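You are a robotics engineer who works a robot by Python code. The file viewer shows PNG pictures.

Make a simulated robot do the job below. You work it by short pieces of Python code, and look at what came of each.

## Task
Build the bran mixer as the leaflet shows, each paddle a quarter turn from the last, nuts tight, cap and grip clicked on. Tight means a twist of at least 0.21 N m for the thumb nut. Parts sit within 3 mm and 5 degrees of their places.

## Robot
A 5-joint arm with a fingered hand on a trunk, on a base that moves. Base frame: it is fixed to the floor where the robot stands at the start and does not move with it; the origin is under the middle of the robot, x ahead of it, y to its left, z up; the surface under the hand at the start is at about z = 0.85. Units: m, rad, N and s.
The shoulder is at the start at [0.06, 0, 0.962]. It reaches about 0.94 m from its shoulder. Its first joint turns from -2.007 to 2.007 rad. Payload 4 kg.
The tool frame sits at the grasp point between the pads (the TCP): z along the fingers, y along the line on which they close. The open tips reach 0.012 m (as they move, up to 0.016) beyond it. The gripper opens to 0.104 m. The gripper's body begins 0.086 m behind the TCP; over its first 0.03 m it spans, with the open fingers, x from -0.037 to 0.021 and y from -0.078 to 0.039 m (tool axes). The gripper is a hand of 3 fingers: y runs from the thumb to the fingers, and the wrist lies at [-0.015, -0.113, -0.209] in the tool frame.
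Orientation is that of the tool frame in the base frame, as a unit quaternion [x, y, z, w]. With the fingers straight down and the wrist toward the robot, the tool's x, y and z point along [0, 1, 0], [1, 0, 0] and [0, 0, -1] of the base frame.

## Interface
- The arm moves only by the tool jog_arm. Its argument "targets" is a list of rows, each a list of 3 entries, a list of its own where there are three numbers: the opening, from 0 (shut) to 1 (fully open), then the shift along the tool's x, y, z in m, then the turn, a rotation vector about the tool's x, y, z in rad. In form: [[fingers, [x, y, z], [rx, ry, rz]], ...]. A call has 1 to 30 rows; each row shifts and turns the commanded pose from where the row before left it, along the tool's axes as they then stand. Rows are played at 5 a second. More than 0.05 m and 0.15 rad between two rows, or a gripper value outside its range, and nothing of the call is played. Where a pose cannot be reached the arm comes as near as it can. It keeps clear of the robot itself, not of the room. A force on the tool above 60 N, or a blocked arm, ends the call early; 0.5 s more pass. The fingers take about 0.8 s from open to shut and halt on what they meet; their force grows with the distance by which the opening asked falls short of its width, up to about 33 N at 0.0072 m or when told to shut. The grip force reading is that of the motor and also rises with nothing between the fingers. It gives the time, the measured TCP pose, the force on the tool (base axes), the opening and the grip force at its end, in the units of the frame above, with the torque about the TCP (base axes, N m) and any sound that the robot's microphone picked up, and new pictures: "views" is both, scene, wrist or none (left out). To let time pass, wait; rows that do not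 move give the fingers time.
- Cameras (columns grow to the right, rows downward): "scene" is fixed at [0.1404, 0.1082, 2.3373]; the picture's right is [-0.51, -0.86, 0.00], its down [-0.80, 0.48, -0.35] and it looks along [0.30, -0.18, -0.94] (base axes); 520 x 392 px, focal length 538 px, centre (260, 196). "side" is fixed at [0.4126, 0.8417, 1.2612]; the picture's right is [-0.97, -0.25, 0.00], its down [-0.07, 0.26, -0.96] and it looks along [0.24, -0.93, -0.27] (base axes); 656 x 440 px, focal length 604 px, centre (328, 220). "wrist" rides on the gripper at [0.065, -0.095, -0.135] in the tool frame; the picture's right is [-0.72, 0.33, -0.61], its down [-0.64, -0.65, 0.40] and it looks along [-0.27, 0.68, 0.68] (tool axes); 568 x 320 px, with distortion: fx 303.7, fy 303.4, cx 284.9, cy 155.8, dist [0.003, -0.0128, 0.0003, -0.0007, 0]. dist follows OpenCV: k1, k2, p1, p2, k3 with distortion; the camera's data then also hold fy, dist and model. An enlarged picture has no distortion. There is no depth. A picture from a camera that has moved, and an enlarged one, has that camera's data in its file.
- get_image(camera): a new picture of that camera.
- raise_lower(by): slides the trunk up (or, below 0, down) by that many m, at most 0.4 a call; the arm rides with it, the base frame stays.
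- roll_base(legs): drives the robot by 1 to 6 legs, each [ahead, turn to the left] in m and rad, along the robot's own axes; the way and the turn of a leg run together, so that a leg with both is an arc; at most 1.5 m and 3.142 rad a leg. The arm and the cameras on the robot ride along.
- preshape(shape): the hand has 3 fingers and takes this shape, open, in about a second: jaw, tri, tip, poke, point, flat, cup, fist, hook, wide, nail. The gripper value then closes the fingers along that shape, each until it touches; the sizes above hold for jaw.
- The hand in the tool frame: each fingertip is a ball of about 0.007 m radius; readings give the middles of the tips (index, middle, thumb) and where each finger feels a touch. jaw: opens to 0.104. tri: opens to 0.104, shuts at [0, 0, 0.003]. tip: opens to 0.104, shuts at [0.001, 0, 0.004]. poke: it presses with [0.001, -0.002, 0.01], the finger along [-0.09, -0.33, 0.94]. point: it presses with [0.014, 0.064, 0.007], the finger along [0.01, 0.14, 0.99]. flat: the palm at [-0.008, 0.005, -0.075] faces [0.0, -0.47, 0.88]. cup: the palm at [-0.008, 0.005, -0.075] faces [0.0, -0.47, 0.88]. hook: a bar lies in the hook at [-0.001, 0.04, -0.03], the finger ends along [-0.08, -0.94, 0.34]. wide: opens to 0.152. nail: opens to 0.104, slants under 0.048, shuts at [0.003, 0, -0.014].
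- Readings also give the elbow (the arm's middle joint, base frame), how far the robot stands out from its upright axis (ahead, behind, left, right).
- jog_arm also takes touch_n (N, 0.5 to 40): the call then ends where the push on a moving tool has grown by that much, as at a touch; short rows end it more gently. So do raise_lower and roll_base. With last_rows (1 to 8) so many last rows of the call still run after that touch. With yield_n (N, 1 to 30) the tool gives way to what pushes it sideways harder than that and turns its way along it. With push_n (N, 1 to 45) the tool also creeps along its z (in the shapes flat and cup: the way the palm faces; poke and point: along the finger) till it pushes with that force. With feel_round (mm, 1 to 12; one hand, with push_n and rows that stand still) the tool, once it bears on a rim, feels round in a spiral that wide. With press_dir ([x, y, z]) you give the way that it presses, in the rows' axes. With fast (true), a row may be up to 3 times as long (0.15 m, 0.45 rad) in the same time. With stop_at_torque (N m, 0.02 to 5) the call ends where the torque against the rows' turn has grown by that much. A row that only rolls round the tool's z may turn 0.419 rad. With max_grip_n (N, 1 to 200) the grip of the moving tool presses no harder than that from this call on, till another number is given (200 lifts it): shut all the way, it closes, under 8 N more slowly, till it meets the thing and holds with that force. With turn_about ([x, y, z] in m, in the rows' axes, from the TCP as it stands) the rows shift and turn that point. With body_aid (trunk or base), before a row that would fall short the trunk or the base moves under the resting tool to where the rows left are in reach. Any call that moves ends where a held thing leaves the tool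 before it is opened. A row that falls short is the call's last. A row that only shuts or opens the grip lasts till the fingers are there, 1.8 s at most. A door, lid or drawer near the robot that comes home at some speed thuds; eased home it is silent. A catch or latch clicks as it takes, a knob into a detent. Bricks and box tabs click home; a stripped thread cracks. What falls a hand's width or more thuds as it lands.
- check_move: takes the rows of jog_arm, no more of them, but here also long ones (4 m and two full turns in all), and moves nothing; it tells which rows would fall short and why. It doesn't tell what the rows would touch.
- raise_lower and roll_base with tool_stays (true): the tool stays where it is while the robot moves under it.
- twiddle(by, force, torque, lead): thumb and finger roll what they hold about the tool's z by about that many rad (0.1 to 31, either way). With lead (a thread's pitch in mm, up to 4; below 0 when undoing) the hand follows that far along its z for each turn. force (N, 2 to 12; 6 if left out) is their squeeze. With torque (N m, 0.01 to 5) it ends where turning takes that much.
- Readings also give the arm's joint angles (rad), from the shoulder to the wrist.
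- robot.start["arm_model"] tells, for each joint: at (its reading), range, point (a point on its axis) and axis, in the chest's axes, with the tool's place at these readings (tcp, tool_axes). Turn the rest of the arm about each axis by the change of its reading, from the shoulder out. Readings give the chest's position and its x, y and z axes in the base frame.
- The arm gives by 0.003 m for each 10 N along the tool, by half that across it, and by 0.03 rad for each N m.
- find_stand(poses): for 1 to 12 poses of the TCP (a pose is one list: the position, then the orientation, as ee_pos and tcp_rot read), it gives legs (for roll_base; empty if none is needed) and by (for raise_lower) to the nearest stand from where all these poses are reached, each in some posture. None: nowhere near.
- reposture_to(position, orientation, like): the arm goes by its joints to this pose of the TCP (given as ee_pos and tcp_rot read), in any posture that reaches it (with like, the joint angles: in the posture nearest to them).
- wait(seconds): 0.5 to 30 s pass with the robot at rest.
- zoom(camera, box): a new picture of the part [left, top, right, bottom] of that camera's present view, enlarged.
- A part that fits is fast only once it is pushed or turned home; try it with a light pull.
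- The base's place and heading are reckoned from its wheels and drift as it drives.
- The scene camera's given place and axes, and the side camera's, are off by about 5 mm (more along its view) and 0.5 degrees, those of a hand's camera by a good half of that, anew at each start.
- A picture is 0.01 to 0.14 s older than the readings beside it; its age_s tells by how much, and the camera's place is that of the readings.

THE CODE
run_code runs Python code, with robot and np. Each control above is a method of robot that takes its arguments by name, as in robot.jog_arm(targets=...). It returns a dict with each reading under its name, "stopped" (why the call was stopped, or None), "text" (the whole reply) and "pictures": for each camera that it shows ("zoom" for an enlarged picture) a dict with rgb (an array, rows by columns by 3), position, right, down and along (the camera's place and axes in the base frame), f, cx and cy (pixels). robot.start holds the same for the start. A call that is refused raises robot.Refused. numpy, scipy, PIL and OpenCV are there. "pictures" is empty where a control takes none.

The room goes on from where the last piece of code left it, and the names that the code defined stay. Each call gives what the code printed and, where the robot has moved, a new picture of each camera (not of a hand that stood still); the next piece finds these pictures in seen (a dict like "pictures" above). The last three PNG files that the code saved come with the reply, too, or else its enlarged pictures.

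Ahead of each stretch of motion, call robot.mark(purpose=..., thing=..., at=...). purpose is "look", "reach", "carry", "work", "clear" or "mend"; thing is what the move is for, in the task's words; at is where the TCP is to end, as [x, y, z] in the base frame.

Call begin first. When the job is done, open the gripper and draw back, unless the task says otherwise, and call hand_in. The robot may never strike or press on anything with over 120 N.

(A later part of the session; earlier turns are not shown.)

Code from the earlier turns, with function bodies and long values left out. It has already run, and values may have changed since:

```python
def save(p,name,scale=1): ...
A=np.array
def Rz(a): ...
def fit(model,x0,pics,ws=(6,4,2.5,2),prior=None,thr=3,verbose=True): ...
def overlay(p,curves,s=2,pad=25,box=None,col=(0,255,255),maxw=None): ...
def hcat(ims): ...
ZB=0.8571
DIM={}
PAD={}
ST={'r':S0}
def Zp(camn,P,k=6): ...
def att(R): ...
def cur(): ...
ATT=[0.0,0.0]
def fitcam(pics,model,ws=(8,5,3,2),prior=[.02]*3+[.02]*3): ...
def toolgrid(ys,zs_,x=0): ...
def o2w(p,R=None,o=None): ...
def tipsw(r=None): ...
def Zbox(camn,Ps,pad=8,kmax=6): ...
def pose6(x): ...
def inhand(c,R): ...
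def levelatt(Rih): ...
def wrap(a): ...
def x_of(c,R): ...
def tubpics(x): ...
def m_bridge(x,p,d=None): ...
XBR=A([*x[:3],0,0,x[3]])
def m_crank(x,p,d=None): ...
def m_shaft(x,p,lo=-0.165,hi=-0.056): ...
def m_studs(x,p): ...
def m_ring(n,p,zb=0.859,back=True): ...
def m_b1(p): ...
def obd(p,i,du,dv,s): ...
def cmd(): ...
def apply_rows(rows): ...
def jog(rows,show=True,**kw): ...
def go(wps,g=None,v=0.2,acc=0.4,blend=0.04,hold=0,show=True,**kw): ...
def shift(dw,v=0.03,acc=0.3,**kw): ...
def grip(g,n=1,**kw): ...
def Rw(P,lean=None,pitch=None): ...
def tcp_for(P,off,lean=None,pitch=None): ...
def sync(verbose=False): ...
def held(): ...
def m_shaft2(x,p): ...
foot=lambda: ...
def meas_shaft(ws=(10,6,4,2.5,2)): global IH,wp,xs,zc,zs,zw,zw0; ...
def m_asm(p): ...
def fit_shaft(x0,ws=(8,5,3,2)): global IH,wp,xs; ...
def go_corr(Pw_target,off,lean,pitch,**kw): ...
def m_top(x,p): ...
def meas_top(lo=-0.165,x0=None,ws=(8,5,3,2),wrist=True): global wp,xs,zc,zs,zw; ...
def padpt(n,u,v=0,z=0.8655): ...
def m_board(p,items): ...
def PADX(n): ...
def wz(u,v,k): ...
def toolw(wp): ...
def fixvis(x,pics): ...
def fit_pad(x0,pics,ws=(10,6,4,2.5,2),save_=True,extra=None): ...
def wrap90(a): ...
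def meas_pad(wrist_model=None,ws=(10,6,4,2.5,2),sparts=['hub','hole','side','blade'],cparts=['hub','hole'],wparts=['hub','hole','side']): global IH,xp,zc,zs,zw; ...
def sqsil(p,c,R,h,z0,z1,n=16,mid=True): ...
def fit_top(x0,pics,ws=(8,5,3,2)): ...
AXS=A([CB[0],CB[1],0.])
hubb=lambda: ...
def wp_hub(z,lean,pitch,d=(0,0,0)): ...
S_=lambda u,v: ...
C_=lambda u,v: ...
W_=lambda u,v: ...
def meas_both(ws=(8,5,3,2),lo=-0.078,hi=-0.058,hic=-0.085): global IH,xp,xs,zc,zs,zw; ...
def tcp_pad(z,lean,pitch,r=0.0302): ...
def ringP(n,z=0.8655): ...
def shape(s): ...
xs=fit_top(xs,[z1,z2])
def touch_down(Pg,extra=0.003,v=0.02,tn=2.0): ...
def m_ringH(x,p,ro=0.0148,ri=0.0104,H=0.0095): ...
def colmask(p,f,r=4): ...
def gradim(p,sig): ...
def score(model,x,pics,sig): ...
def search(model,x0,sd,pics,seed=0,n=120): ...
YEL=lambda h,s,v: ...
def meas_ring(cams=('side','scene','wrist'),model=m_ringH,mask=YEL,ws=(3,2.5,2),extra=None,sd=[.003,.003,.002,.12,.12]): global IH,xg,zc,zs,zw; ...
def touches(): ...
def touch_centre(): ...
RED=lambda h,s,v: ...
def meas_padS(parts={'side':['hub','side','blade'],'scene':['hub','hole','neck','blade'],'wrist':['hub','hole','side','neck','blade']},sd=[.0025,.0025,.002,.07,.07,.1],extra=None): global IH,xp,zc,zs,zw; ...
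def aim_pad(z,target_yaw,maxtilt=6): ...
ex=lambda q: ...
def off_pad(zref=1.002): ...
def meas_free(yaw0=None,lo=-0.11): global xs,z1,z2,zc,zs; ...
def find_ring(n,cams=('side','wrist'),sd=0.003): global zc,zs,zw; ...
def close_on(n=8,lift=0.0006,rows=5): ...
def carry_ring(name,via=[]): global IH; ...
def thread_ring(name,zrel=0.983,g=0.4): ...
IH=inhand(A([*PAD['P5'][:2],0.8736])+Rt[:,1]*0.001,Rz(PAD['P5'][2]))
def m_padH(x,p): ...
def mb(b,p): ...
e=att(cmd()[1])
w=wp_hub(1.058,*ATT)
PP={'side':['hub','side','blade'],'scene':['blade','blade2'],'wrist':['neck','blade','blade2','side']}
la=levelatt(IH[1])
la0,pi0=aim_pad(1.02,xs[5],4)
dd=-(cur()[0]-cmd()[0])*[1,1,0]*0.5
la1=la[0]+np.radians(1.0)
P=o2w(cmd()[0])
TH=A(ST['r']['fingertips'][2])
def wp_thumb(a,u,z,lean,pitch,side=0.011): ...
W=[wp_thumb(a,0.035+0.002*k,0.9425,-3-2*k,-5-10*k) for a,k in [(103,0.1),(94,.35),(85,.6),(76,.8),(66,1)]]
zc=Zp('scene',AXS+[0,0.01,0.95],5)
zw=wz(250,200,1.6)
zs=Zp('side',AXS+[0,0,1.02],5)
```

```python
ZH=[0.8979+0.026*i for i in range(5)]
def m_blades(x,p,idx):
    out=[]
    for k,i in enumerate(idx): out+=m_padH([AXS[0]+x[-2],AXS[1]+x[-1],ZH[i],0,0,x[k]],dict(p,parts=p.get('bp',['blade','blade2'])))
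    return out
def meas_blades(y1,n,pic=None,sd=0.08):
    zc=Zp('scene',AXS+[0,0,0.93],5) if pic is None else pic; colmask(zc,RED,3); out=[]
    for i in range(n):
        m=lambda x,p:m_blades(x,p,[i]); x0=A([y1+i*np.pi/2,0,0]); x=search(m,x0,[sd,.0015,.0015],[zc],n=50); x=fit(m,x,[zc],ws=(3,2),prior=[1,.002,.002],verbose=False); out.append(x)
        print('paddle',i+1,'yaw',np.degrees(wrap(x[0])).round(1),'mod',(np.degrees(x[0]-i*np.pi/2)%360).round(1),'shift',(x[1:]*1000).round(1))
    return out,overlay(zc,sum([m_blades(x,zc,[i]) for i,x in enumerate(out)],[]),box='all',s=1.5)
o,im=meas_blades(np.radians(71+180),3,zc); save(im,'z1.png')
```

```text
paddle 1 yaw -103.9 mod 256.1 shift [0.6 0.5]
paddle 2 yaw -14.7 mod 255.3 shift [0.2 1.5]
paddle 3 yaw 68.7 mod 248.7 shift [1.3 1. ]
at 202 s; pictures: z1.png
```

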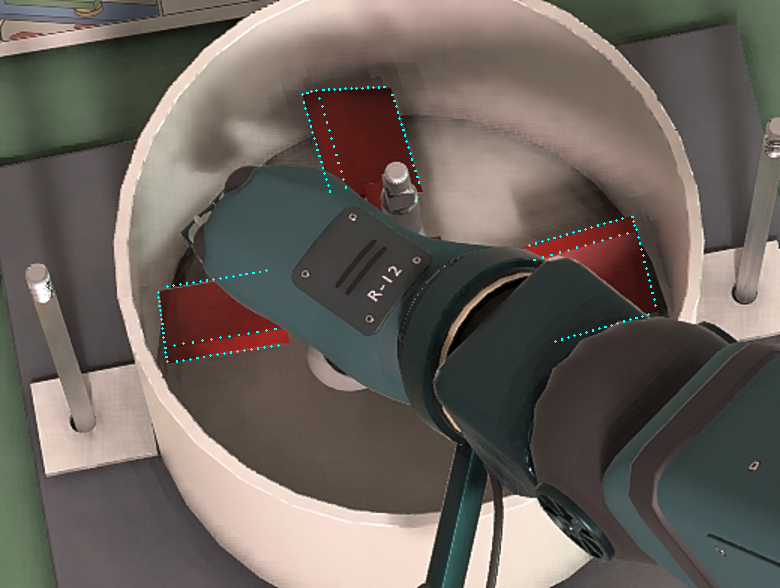

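```python
robot.mark(purpose='clear',thing='shaft',at=[0.56,-0.06,1.09])
P=o2w(cmd()[0]); e=att(cmd()[1]); bk=Rz(np.radians(66))@A([0,0.003,0]); ATT[:]=[0,0]
Pg=tcp_for(ringP('R3',0.8650),[-0.0035,0.0,0.004])
robot.mark(purpose='reach',thing='ring 3',at=[float(a) for a in Pg])
go([dict(p=P+bk+[0,0,0.01],lean=e[1],pitch=e[2]),dict(p=P+bk+[0,0,0.17],lean=e[1],pitch=e[2]),[0.54,-0.42,1.10]],v=0.22,blend=0.04)
shape('jaw')
go([dict(p=Pg+[0,0,0.2],g=0.36),dict(p=Pg+[0,0,0.075],g=0.36)],v=0.2,blend=0.05,hold=1)
zw=wz(240,200,2.0); zw0=wz(200,160,1.3); it=['R3','crank','bridge','sl1','n1']
wp=fitcam([zw,zw0],lambda p:m_board(p,it),ws=(7,4,2.5,2)); dl=(toolw(wp)[0]-o2w(cur()[0])); print('tool by camera - by readings',(dl*1000).round(1))
p,R=o2w(*cur()); print('sleeve in tool',R.T@(DIM['sl1'][:3]-p))
zc2=Zp('scene',p+[0,0,0.07],5)
save(hcat([overlay(zc2,toolgrid(np.arange(-.08,.041,.01),[-.1],x=-.028)+toolgrid(np.arange(-.08,.041,.01),[-.1],x=.021),box='all',s=1.4),meas_free(np.radians(72.5),lo=-0.09)]),'z1.png')
```

```text
t 205.2 stop None | pw [ 0.5399 -0.4208  1.1009] F [-0.7, 1.1, 0.5] M [0.05, 0.01, 0.01] gap 0.0203 gf 0.1
    fingertips: [[-0.0004, 0.0179, 0.0036], [-0.0096, -0.0038, -0.0461], [0.0006, -0.018, 0.0033]] | joints allow a turn about the tool's z of: [0.0, 0.0]
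    rows 15 meas-cmd mm [-0.1 -0.8  0.9] att [-15.78   0.16   0.02]
t 211.4 stop None | pw [ 0.5316 -0.5615  0.9432] F [0.6, -0.5, 0.8] M [-0.03, 0.02, 0.02] gap 0.037 gf 0.1
    fingertips: [[0.0063, 0.0257, 0.0038], [-0.0103, 0.0252, 0.0038], [0.0003, -0.0264, 0.0034]] | joints allow a turn about the tool's z of: [0.0, 0.0]
    rows 10 meas-cmd mm [-3.   0.6 -0.8] att [-27.33   0.     0.  ]
cam fit [-0.0031 -0.0081  0.0001 -0.001  -0.0028  0.0007] med 0.18 inl 0.93 325 sd [0.003  0.0072 0.002  0.0008 0.0014 0.0011]
tool by camera - by readings [-1.5 -1.7 -0.3]
sleeve in tool [-0.0476  0.011  -0.0628]
fit n ['166/170', '125/140'] med 0.28 inl 0.86
shaft [ 0.5504 -0.1021  1.0521] [ 0.7  1.6 73. ]
at 211 s; pictures: scene, wrist, side, z1.png
```

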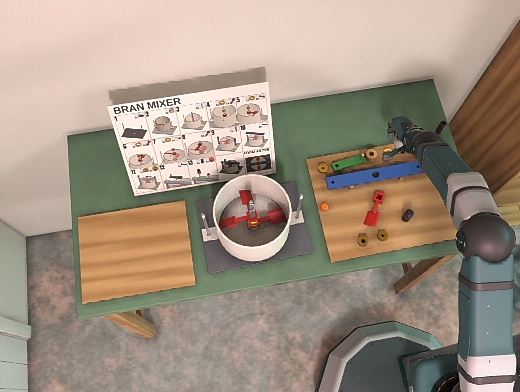

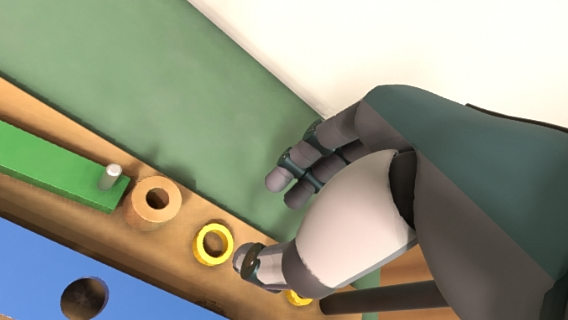

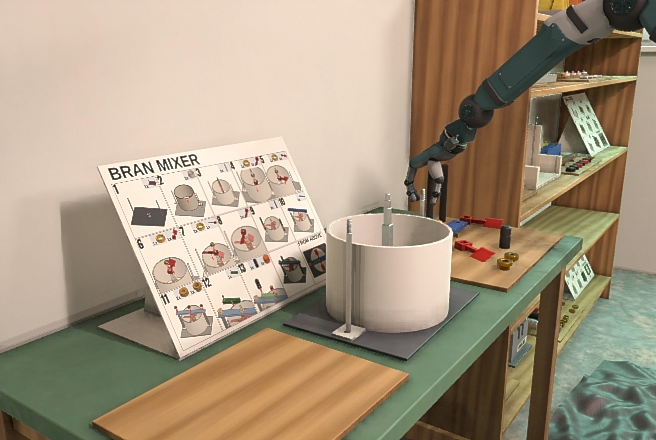

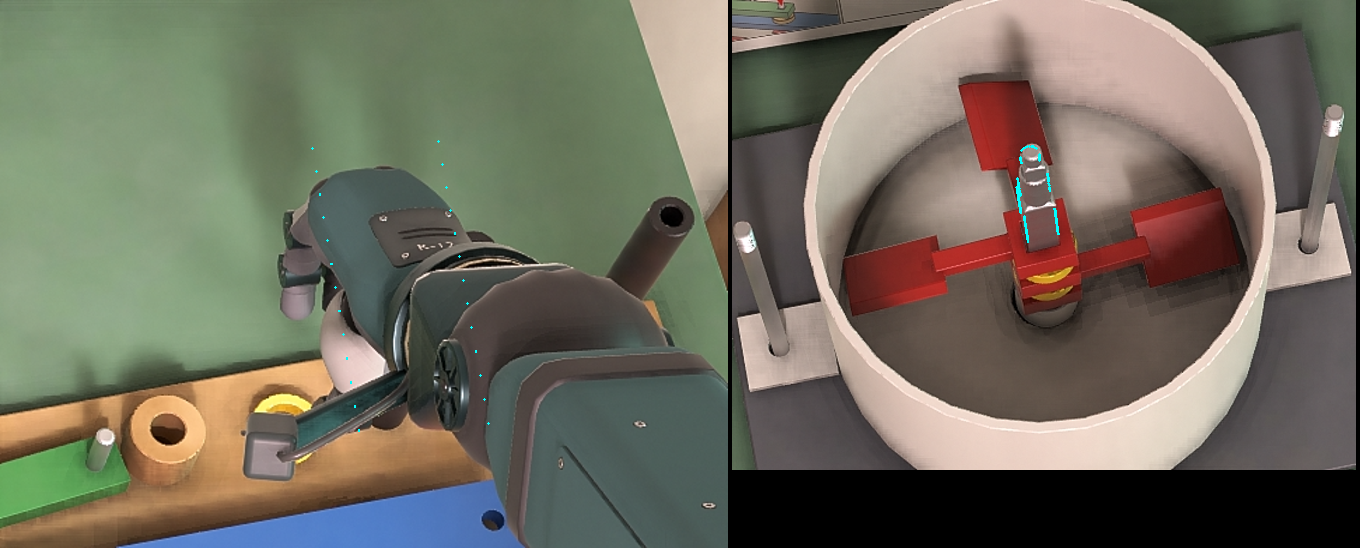

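```python
def touch_down(Pg,extra=0.003,v=0.02,tn=2.0,k=0.5):
    e=(cur()[0]-cmd()[0])*[1,1,0]*k
    return go([Pg-e+[0,0,0.008],Pg-e-[0,0,extra]],v=v,blend=0.004,touch_n=tn)
Pq=Pg-dl*[0.7,0.7,0]; e=(cur()[0]-cmd()[0])*[1,1,0]*0.6
go([Pq-e+[0,0,0.06],Pq-e+[0,0,0.014]],v=0.06,blend=0.01)
touch_down(Pq,k=0.7)
close_on(9)
def axis_at(z):
    c,R=pose6(xs); return c-R[:,2]*(c[2]-z)/R[2,2]
def carry_ring(name,via=[],v=0.18):
    global IH
    robot.mark(purpose='carry',thing=name,at=[float(AXS[0]),float(AXS[1]),0.985])
    tc,_=touch_centre(); p,R=o2w(*cur()); IH=(A([tc[0],tc[1],0.002]),R.T)
    ATT[:]=levelatt(IH[1]); P=o2w(cmd()[0]); e=att(cmd()[1])
    Pt=tcp_for(xs[:3]*[1,1,0]+[0,0,1.0535+0.0095+0.004],IH[0])
    go([dict(p=w,lean=e[1],pitch=e[2]) for w in via]+[Pt+[0,0,0.025],Pt],v=v,acc=0.25,blend=0.04,hold=1)
    meas_ring(extra=ex,sd=[.0015,.0015,.001,.06,.06]); tc,_=touch_centre(); p,R=o2w(*cur()); print('off by pictures',((xg[:2]-xs[:2])*1000).round(1),'by touch',(((p+R@tc)[:2]-xs[:2])*1000).round(1))
assert all(t is not None for t in touches())
P=o2w(cmd()[0]); carry_ring('ring 3',[P+[0,0,0.11],P+[0,0,0.225]])
```

```text
t 213.1 stop None | pw [ 0.5343 -0.5616  0.8817] F [0.7, 0.1, -1.0] M [-0.01, -0.02, -0.03] gap 0.0377 gf 0.0
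    fingertips: [[0.0063, 0.0257, 0.0038], [-0.0107, 0.0257, 0.0041], [0.0005, -0.0273, 0.0026]] | joints allow a turn about the tool's z of: [0.0, 0.0]
    rows 6 meas-cmd mm [-3.2 -0.3 -1.3] att [-27.07   0.26  -0.02]
t 214.8 stop stopped in row 5: the force on the tool changed by as much as was asked; the commanded pose now lies on the row's line, as far along as the tool got | pw [ 0.5349 -0.5598  0.8687] F [0.2, 0.0, 1.8] M [0.0, 0.0, 0.01] gap 0.0382 gf 0.0
    fingertips: [[0.0063, 0.0257, 0.0038], [-0.0107, 0.0257, 0.0041], [0.0005, -0.0273, 0.0026]] | touch: [[0.0101, 0.027, 0.0115], -, [0.0043, -0.0305, 0.0124]] | joints allow a turn about the tool's z of: [0.0, 0.0] | stopped in row 5: the force on the tool changed by as much as was asked; the commanded pose now lies on the row's line, as far along as the tool got
    rows 5 meas-cmd mm [-0.8  0.7  0.2] att [-27.07   0.26  -0.02]
t 216.4 stop None | pw [ 0.5346 -0.5599  0.8701] F [-0.2, 0.6, 0.9] M [-0.03, -0.02, 0.01] gap 0.0205 gf 6.4
    mean force: [0.02, 0.02, 0.09] | fingertips: [[0.0052, 0.0122, 0.0046], [-0.0114, 0.0182, 0.0037], [0.0006, -0.0199, 0.0024]] | touch: [[0.0035, 0.0079, 0.0038], [-0.01, 0.0114, 0.0039], [-0.0009, -0.0142, 0.0031]] | joints allow a turn about the tool's z of: [0.0, 0.0]
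    rows 6 meas-cmd mm [-1.1  0.6  1. ] att [-27.07   0.26  -0.02]
t 221.3 stop None | pw [ 0.5497 -0.0955  1.0685] F [-0.4, 0.4, 0.6] M [0.01, -0.01, -0.01] gap 0.0179 gf 9.1
    fingertips: [[0.0059, 0.0112, 0.0041], [-0.012, 0.0166, 0.0032], [0.0, -0.0186, 0.003]] | touch: [[0.0025, 0.0074, 0.0044], [-0.0102, 0.0127, 0.0044], [0.0, -0.0137, 0.0044]] | joints allow a turn about the tool's z of: [0.0, 0.0]
    rows 24 meas-cmd mm [-1.   0.2 -0.6] att [12.34  0.16 -0.02]
fit n ['53/124', '23/124', '52/124'] med 0.48 inl 0.71
part [ 0.5499 -0.1048  1.0659] tilt [ 4.4 -2.5] in hand [-0.0091 -0.0018  0.0026] level [-3.6  3.4]
off by pictures [-0.5 -2.7] by touch [-0.7 -2.5]
at 221 s; pictures: scene, wrist, side, z1.png
```

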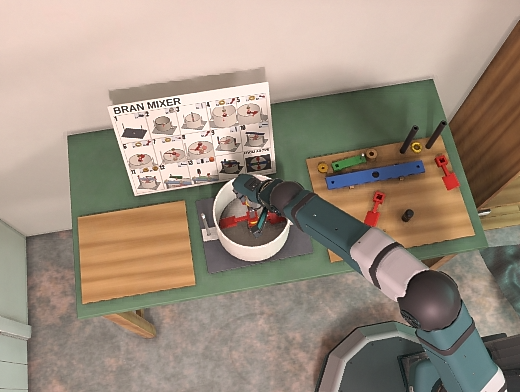

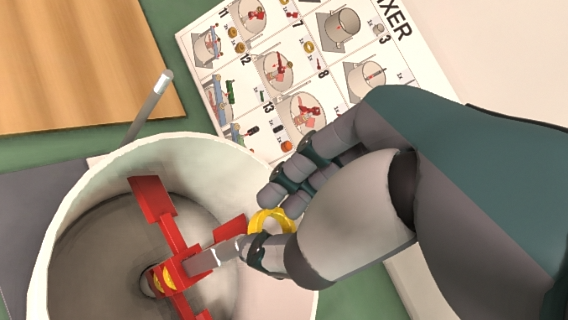

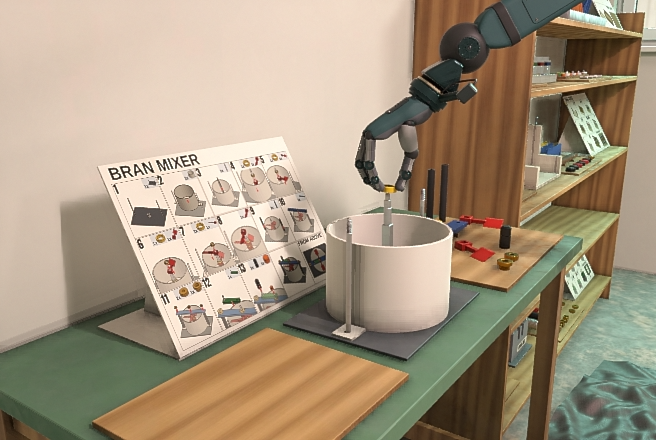

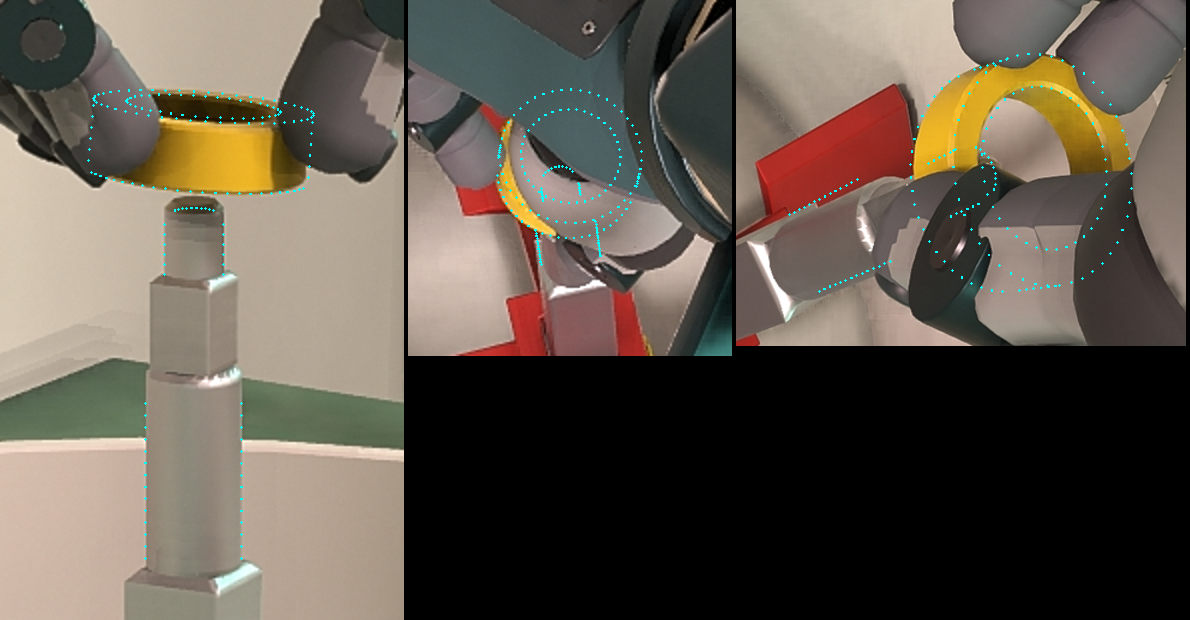

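```python
xs[2]=1.0535
def thread_ring(zrel=0.983,k=0.6):
    tc,_=touch_centre(); p,R=o2w(*cur()); off=0.5*(tc*[1,1,0]+IH[0]*[1,1,0])+[0,0,IH[0][2]]
    e=att(cmd()[1]); la=levelatt(IH[1]); ATT[:]=e[1:]+k*(la-e[1:]); ee=(cur()[0]-cmd()[0])*[0.5,0.5,0]
    W=lambda z:tcp_for(axis_at(z),off)-ee
    go([W(1.058),W(1.014)],v=0.05,blend=0.004,show=False)
    return go([W(zrel-off[2])],v=0.025,touch_n=2.0)
r=thread_ring()
zs=Zp('side',AXS+[0,0,1.02]); zw=wz(275,205,3.5); save(hcat([zs['rgb'],zw['rgb']]),'z1.png',1.0)
```

```text
t 225.0 stop None | pw [ 0.5478 -0.0937  0.9837] F [-0.7, 0.0, 0.6] M [0.01, 0.01, -0.02] gap 0.0192 gf 8.9
    fingertips: [[0.0059, 0.0112, 0.0041], [-0.0109, 0.0171, 0.0041], [-0.0002, -0.0191, 0.002]] | touch: [[0.0023, 0.0069, 0.0034], [-0.0098, 0.0128, 0.0046], [-0.0006, -0.0144, 0.0042]] | joints allow a turn about the tool's z of: [0.0, 0.0]
    rows 8 meas-cmd mm [-1.   0.9  1.1] att [15.81 -2.    2.08]
at 225 s; pictures: scene, wrist, side, z1.png
```

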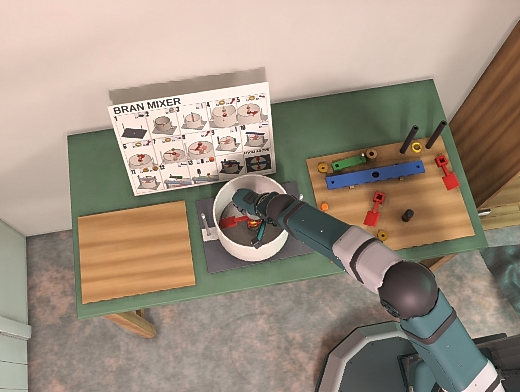

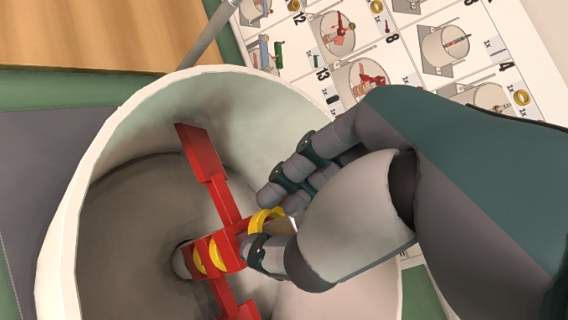

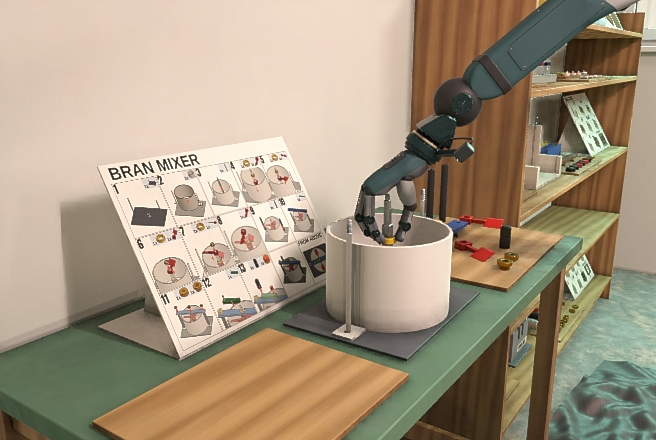

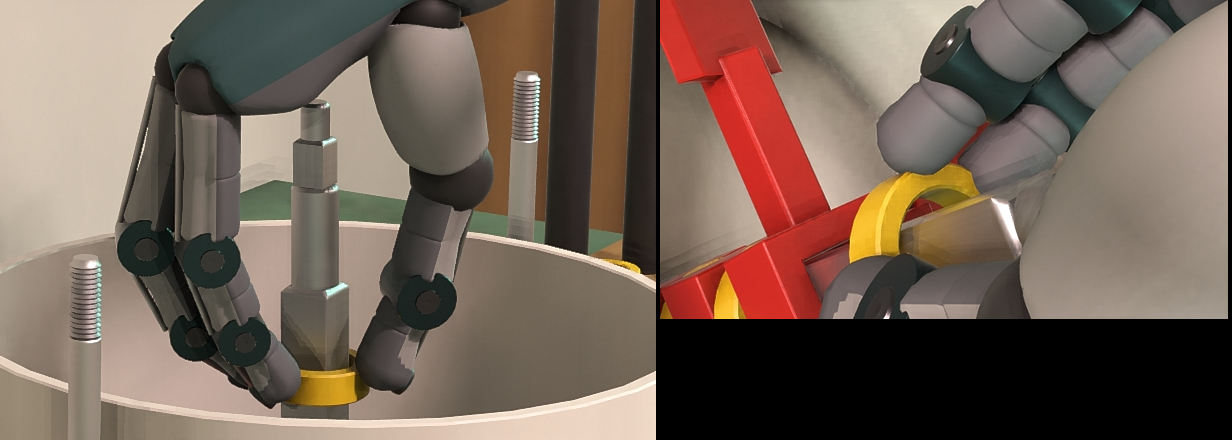

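```python
robot.mark(purpose='clear',thing='ring 3',at=[float(AXS[0]),float(AXS[1]),1.08])
grip(0.39,1)
robot.mark(purpose='reach',thing='paddle 4',at=[float(a) for a in padpt('P2',0,0,0.871)])
P=o2w(cmd()[0]); e=att(cmd()[1]); ATT[:]=[np.radians(-7.5),0]
Pg=tcp_for(padpt('P2',0.0195,0.0108,0.8672),[0,-0.0203,0.003]); print(np.degrees(att(Rw(Pg))),np.degrees(PAD['P2'][2]))
go([dict(p=P+[0,0,0.125],lean=e[1],pitch=e[2]),dict(p=[0.45,-0.38,1.09]),Pg+[0,0,0.10],Pg+[0,0,0.022]],v=0.22,blend=0.05,hold=1)
print((Rz(-PAD['P2'][2])@(tipsw()-padpt('P2',0,0,ZB)).T).T)
zw=wz(240,200,2.0)
save(hcat([overlay(zw,m_padH([*PAD['P2'][:2],0.8736,0,0,PAD['P2'][2]],zw)+m_bridge(XBR,zw),box='all',s=1.4),meas_free(lo=-0.085)]),'z1.png')
```

```text
t 226.2 stop None | pw [ 0.5477 -0.0938  0.9838] F [-0.7, 0.2, 0.5] M [0.01, 0.02, 0.01] gap 0.0411 gf 0.0
    mean force: [-0.23, -0.06, 0.08] | fingertips: [[0.0054, 0.0268, 0.0035], [-0.0101, 0.0265, 0.0044], [-0.0003, -0.0291, 0.0032]] | joints allow a turn about the tool's z of: [0.0, 0.0]
    rows 1 meas-cmd mm [-1.1  0.8  1.2] att [15.81 -2.    2.08]
[-11.4564  -7.5      0.    ] 127.65396982293012
t 230.2 stop None | pw [ 0.4299 -0.4533  0.892 ] F [0.4, -1.0, 0.0] M [0.0, 0.03, -0.01] gap 0.0412 gf 0.0
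    fingertips: [[0.0054, 0.0268, 0.0035], [-0.0101, 0.0265, 0.0044], [0.0002, -0.0283, 0.0024]] | joints allow a turn about the tool's z of: [0.0, 0.0]
    rows 18 meas-cmd mm [-0.9  0.3 -0.1] att [-11.46  -7.25   0.01]
[[-0.0119 -0.0236  0.0308]
 [-0.0218 -0.0116  0.0318]
 [ 0.0266  0.0165  0.0325]]
fit n ['168/170', '118/140'] med 0.3 inl 0.83
shaft [ 0.55   -0.1018  1.0521] [ 0.4  1.8 72.3]
at 230 s; pictures: scene, wrist, side, z1.png
```

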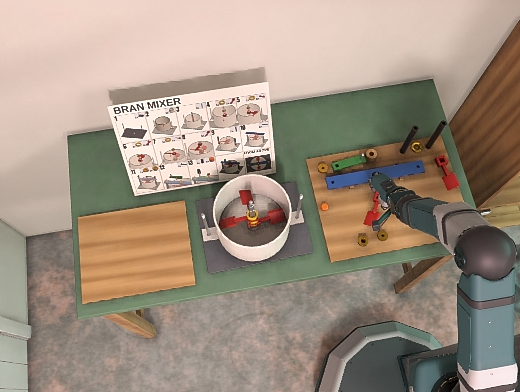

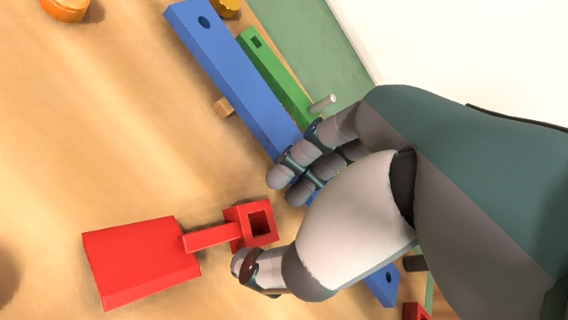

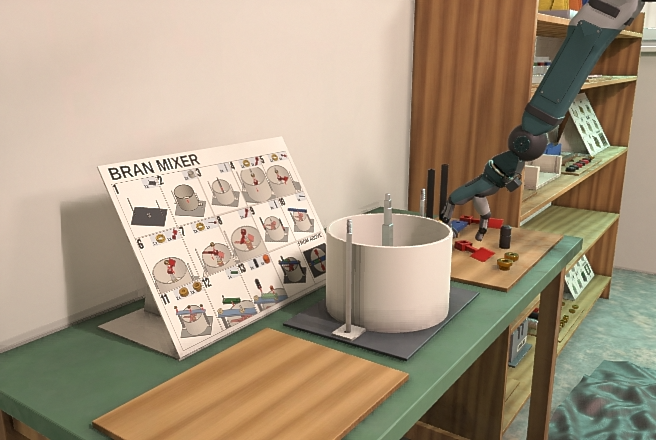

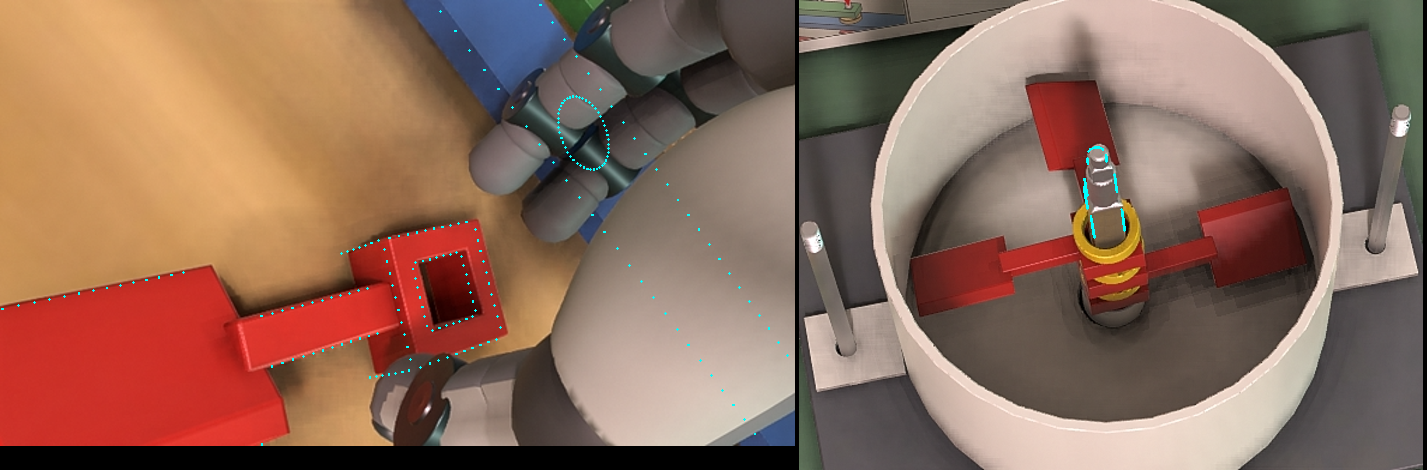

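```python
Rt=o2w(*cur())[1]
touch_down(Pg+Rt[:,1]*0.001,extra=0.003)
close_on(14,0.0006,rows=5)
robot.mark(purpose='carry',thing='paddle 4',at=[float(AXS[0]),float(AXS[1]),0.975])
IH=inhand(A([*PAD['P2'][:2],0.8736]),Rz(PAD['P2'][2]))
shift([0,0,0.04],v=0.06,hold=1)
PQ={'side':['hub','side','blade'],'scene':['blade','blade2'],'wrist':['hub','hole','neck','blade','blade2']}
meas_padS(parts=PQ,sd=[.002,.002,.0015,.06,.06,.1])
```

```text
t 232.4 stop stopped in row 7: the force on the tool changed by as much as was asked; the commanded pose now lies on the row's line, as far along as the tool got | pw [ 0.4314 -0.4538  0.8703] F [-0.1, 0.7, 1.1] M [0.0, -0.02, 0.0] gap 0.0412 gf 0.0
    fingertips: [[0.0054, 0.0268, 0.0035], [-0.0101, 0.0265, 0.0044], [0.0002, -0.0283, 0.0024]] | touch: [[0.0095, 0.0293, 0.0118], -, -] | joints allow a turn about the tool's z of: [0.0, 0.0] | stopped in row 7: the force on the tool changed by as much as was asked; the commanded pose now lies on the row's line, as far along as the tool got
    rows 7 meas-cmd mm [-0.9 -0.2  1. ] att [-11.46  -7.25   0.01]
t 234.4 stop None | pw [ 0.4307 -0.4524  0.8704] F [-0.1, 1.4, 0.6] M [0.01, 0.01, -0.01] gap 0.0253 gf 9.5
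    mean force: [0.12, 0.03, 0.31] | fingertips: [[0.0056, 0.0162, 0.0034], [-0.0105, 0.0202, 0.0038], [-0.0001, -0.0219, 0.003]] | touch: [[0.0021, 0.0121, 0.0044], [-0.0081, 0.0161, 0.0024], [0.0004, -0.018, 0.0033]] | joints allow a turn about the tool's z of: [0.0, 0.0]
    rows 6 meas-cmd mm [-1.6  1.2  0.5] att [-11.46  -7.25   0.01]
t 235.8 stop None | pw [ 0.4317 -0.4532  0.9096] F [0.6, -0.4, 1.2] M [0.0, 0.0, 0.02] gap 0.0234 gf 12.2
    fingertips: [[0.0065, 0.0156, 0.0035], [-0.0105, 0.0202, 0.0038], [-0.0001, -0.0219, 0.003]] | touch: [[0.0029, 0.0121, 0.004], [-0.0079, 0.016, 0.0038], [0.0007, -0.018, 0.0032]] | joints allow a turn about the tool's z of: [0.0, 0.0]
    rows 6 meas-cmd mm [-0.6  0.4 -0.3] att [-11.46  -7.25   0.01]
fit n ['98/119', '32/60', '76/152'] med 0.42 inl 0.78
hub [ 0.4283 -0.4589  0.9125] [ -0.   -0.  124.7] pred [  0.    0.  127.7] in hand [-0.0065 -0.0022 -0.0021] level [-7.3 -0. ]
at 236 s; pictures: scene, wrist, side, z1.png
```

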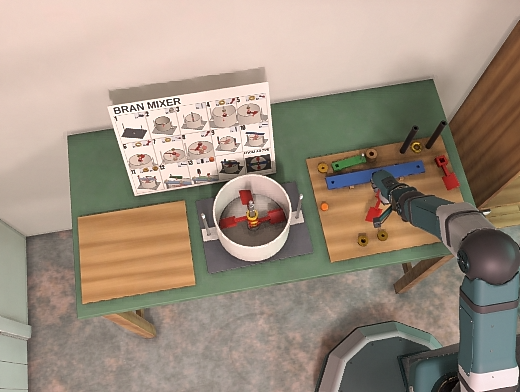

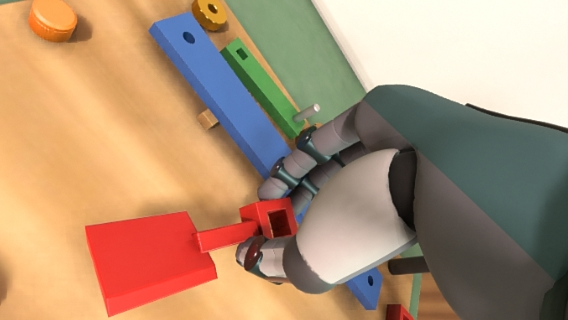

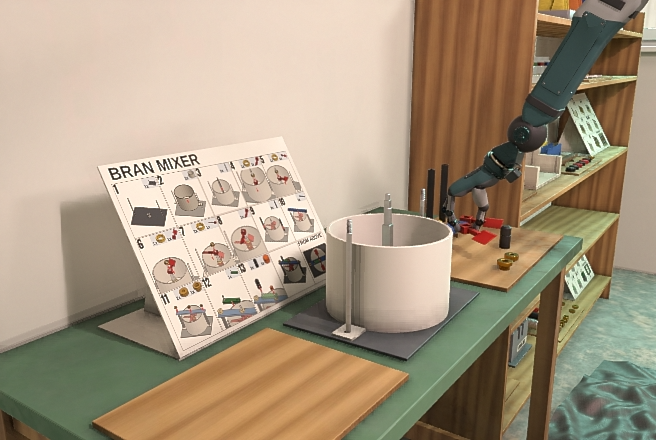

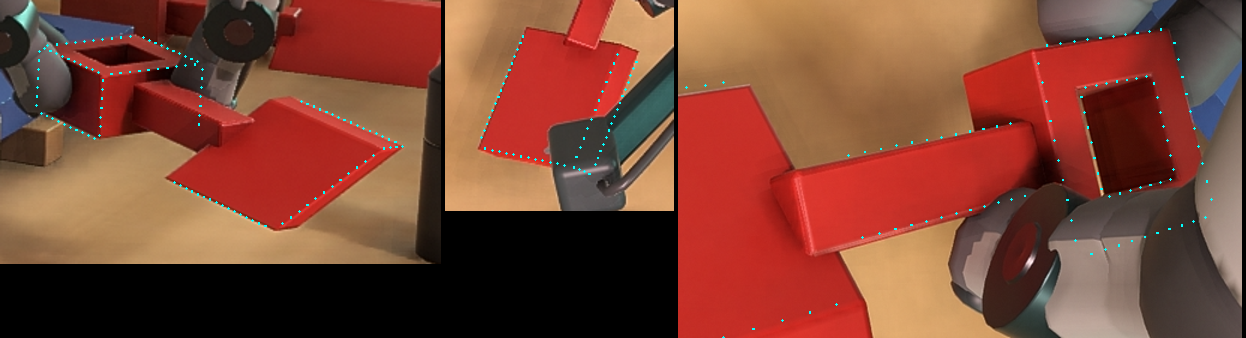

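```python
import inspect
print(cur(), ATT, xs, IH)
```

```text
(array([ 0.4293, -0.4529,  0.9118]), array([[ 0.1971,  0.9801, -0.0252],
       [ 0.9722, -0.1987, -0.1237],
       [-0.1262, -0.0001, -0.992 ]])) [np.float64(-0.1308996938995747), 0] [ 0.55   -0.1018  1.0521  0.007   0.0308  1.261 ] (array([-0.0065, -0.0022, -0.0021]), array([[ 0.6878, -0.7147, -0.1272],
       [-0.7205, -0.6934,  0.0001],
       [-0.0883,  0.0916, -0.9919]]))
at 236 s; pictures: none, as the robot has not moved
```

```python
xs[2]=1.0535
ATT[:]=aim_pad(1.02, xs[5]+np.pi/2)
dd=(xs[:3]-AXS)*[1,1,0]
w=wp_hub(1.058,ATT[0],ATT[1],dd); print(w, np.degrees(ATT))
P=o2w(cmd()[0]); e=att(cmd()[1])
robot.mark(purpose='carry',thing='paddle 4',at=[float(a) for a in w['p']])
go([dict(p=P+[0,0,0.19],lean=e[1],pitch=e[2]),dict(w,p=w['p']+[0,0,0.025]),w],v=0.16,acc=0.25,blend=0.04,hold=1)
meas_padS(parts=PQ,extra=ex); off_pad()
```

```text
level mismatch -3.3 tilt -2.4 left 0.0
{'p': array([ 0.549 , -0.0948,  1.0713]), 'lean': -0.17027956463204816, 'pitch': np.float64(-9.152930939518219e-05)} [-9.7563 -0.0052]
t 240.5 stop None | pw [ 0.5479 -0.0938  1.0725] F [-0.5, 0.4, 0.0] M [-0.01, 0.03, 0.02] gap 0.0234 gf 14.5
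    fingertips: [[0.0059, 0.015, 0.0034], [-0.0123, 0.0189, 0.0038], [0.0013, -0.0224, 0.0036]] | touch: [[0.0034, 0.0107, 0.0043], [-0.0092, 0.0157, 0.0027], [0.0013, -0.0177, 0.0023]] | joints allow a turn about the tool's z of: [0.0, 0.0]
    rows 22 meas-cmd mm [-1.1  0.9  1.2] att [26.43 -9.7   0.2 ]
fit n ['81/119', '48/60', '76/152'] med 0.35 inl 0.81
hub [ 0.5506 -0.0988  1.0742] [  2.5   2.5 161.6] pred [  1.9   1.5 162.5] in hand [-0.0058  0.0002 -0.0007] level [-6.2  0.2]
bottom-shaft top mm [1.  2.2 4.2] mismatch -0.6
at 241 s; pictures: scene, wrist, side, z1.png
```

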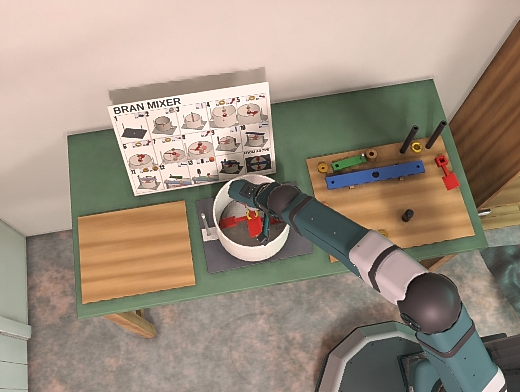

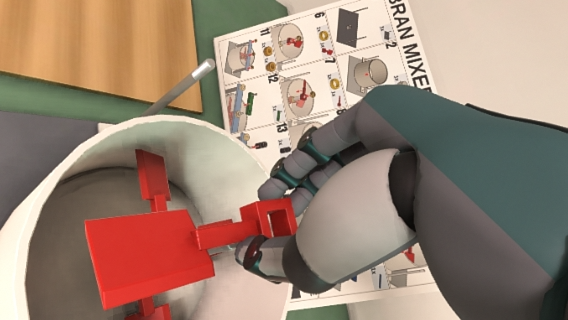

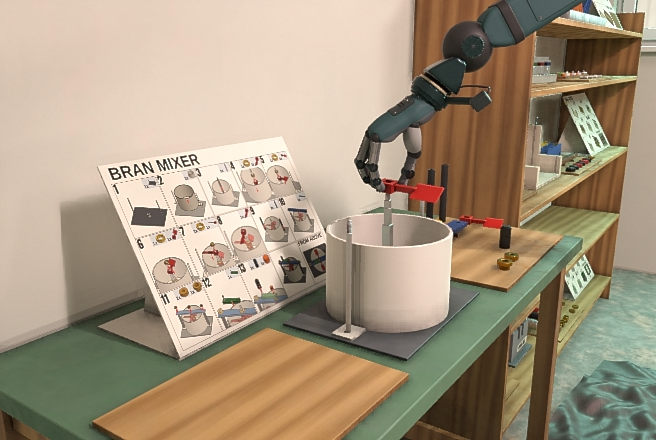

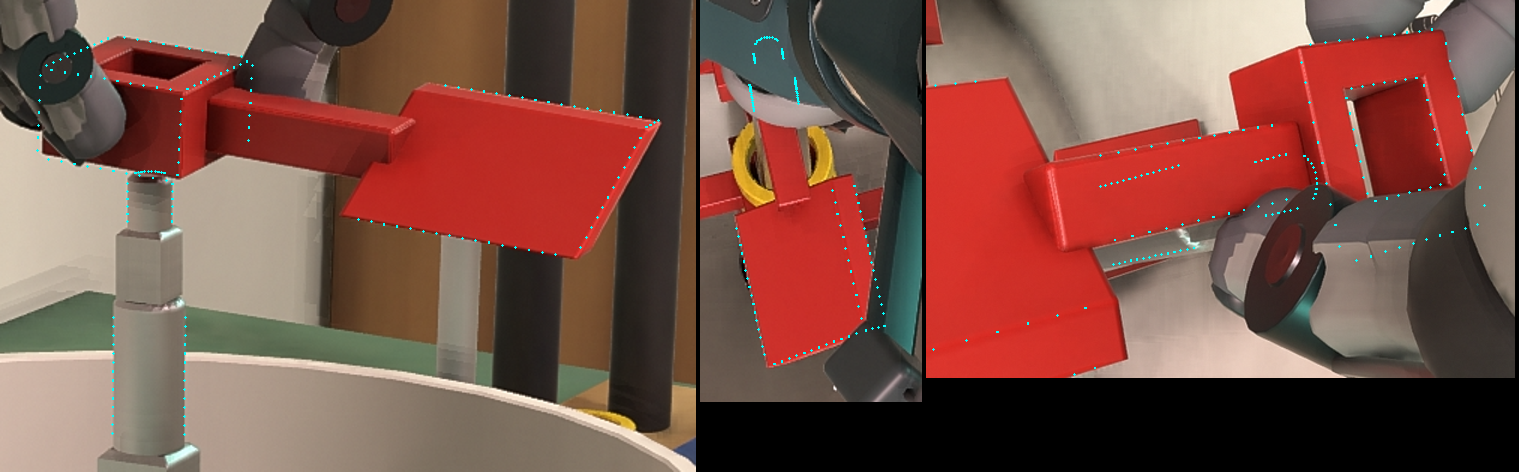

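```python
l,pt=aim_pad(1.01, xs[5]+np.pi/2-np.radians(0.8)); ATT[:]=[l,pt]; la=levelatt(IH[1]); print(np.degrees([l,pt]),np.degrees(la))
ee=(cur()[0]-cmd()[0])*[0.6,0.6,0]
W=lambda z,l_,p_:wp_hub(z,l_,p_,(axis_at(z)-AXS)*[1,1,0]-ee)
robot.mark(purpose='carry',thing='paddle 4',at=[float(a) for a in W(0.961,*la)['p']])
go([W(1.056,l,pt),W(1.007,l,pt)],v=0.05,blend=0.004,show=False)
r=go([W(0.996,l,pt)],v=0.02,touch_n=2.5)
print(held()[0])
```

```text
level mismatch -5.1 tilt -3.7 left 0.0
[-9.8543  0.1781] [-6.151   0.1781]
t 243.2 stop None | pw [ 0.546  -0.0975  1.012 ] F [0.5, 0.9, 0.3] M [-0.01, 0.01, 0.0] gap 0.0234 gf 14.0
    fingertips: [[0.0059, 0.015, 0.0034], [-0.0123, 0.0189, 0.0038], [0.0013, -0.0224, 0.0036]] | touch: [[0.0033, 0.0117, 0.0046], [-0.0093, 0.016, 0.0033], [0.0006, -0.0182, 0.0032]] | joints allow a turn about the tool's z of: [0.0, 0.0]
    rows 3 meas-cmd mm [-0.6  0.5  1.2] att [26.28 -9.77  0.28]
[ 0.5487 -0.1025  1.0137]
at 243 s; pictures: scene, wrist, side
```

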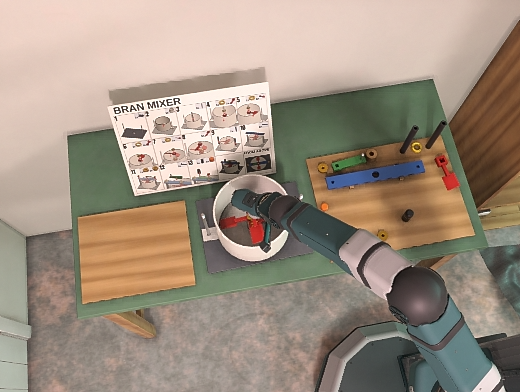

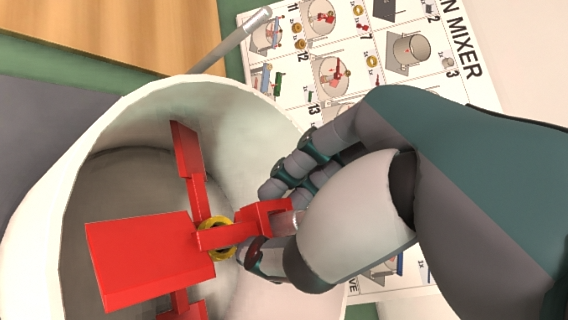

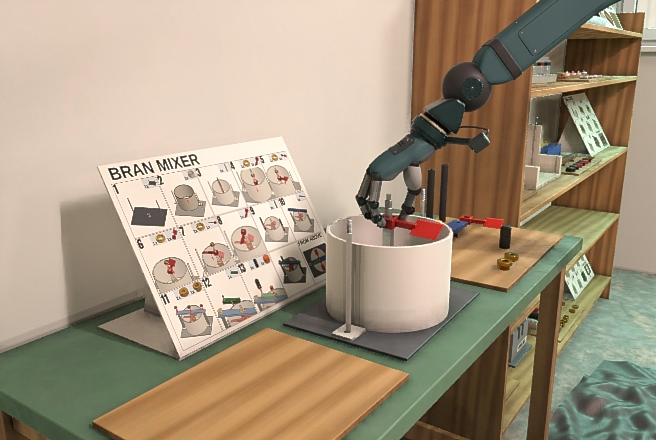

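```python
r=go([W(0.982,*la),W(0.9605,*la)],v=0.025,blend=0.004,touch_n=2.5)
print(held()[0])
```

```text
t 245.5 stop None | pw [ 0.5459 -0.0978  0.9761] F [-0.4, -0.1, -0.6] M [-0.05, -0.01, 0.0] gap 0.0228 gf 13.8
    fingertips: [[0.0059, 0.015, 0.0034], [-0.0111, 0.0193, 0.0041], [-0.0001, -0.022, 0.0025]] | touch: [[0.0033, 0.0122, 0.0032], [-0.0085, 0.0159, 0.0039], [-0.0004, -0.0186, 0.0034]] | joints allow a turn about the tool's z of: [0.0, 0.0]
    rows 9 meas-cmd mm [-1.   1.8  0.5] att [21.07 -5.92  0.11]
[ 0.5482 -0.1031  0.9775]
at 246 s; pictures: scene, wrist, side
```

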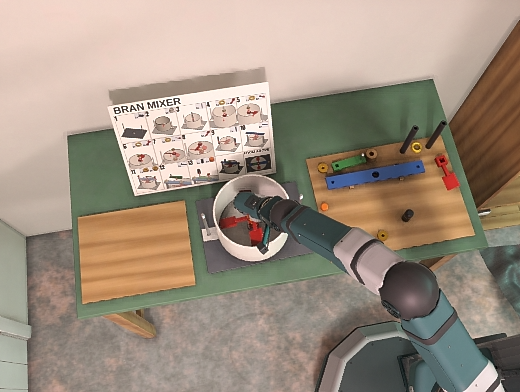

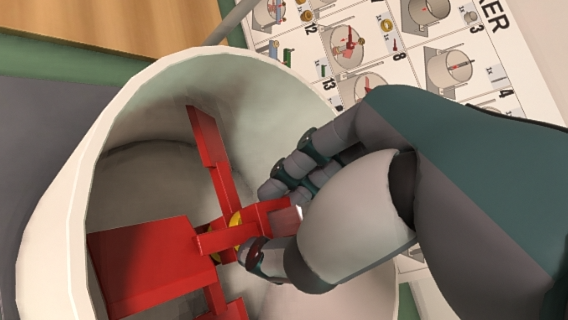

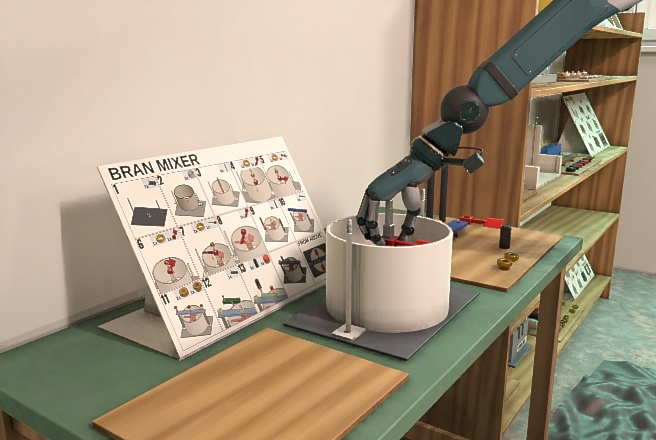

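```python
robot.mark(purpose='clear',thing='paddle 4',at=[float(a) for a in o2w(cur()[0])])
grip(0.45,2)
TH=A(ST['r']['fingertips'][2]); print(TH)
zw=Zbox('wrist',A([AXS+[0,0,.99],AXS+[0,0,.95],AXS+[0,0,.97]+Rz(np.radians(160))@A([0.09,0.02,0]),AXS+[0,0,.95]+Rz(np.radians(160))@A([0.09,-0.02,0])]),25); zw['wk']=1.5
zc=Zp('scene',AXS+[0,0,0.95],5); zs=Zp('side',AXS+[0,0,0.99],5)
zw['parts']=['hub','neck','blade','blade2']; zc['parts']=['blade','blade2']
for q in (zw,zc): colmask(q,RED,int(3*q.get('wk',1)))
x0=A([*axis_at(0.976),0,0,np.radians(158)]); fixvis(x0,[zw,zc]); x1=search(m_padH,x0,[.001,.001,.001,.02,.02,.06],[zw,zc],n=60); xp=fit_pad(x1,[zw,zc],(3,2.5,2)); print(xp[:3],np.degrees(xp[3:]))
save(zs,'z2.png')
```

```text
t 247.0 stop None | pw [ 0.5459 -0.0981  0.9764] F [1.0, 0.2, -0.9] M [-0.02, 0.03, 0.0] gap 0.0468 gf 0.1
    mean force: [-0.15, 0.0, -0.2] | fingertips: [[0.0059, 0.0314, 0.0039], [-0.0107, 0.0312, 0.004], [0.0003, -0.0307, 0.0038]] | joints allow a turn about the tool's z of: [0.0, 0.0]
    rows 2 meas-cmd mm [-1.   1.5  0.8] att [21.07 -5.98  0.21]
[ 0.0003 -0.0307  0.0038]
fit n ['65/124', '32/60'] med 0.26 inl 0.83
[ 0.5493 -0.1055  0.9756] [  2.4017   4.6535 161.6854]
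at 247 s; pictures: scene, wrist, side, z1.png, z2.png
```

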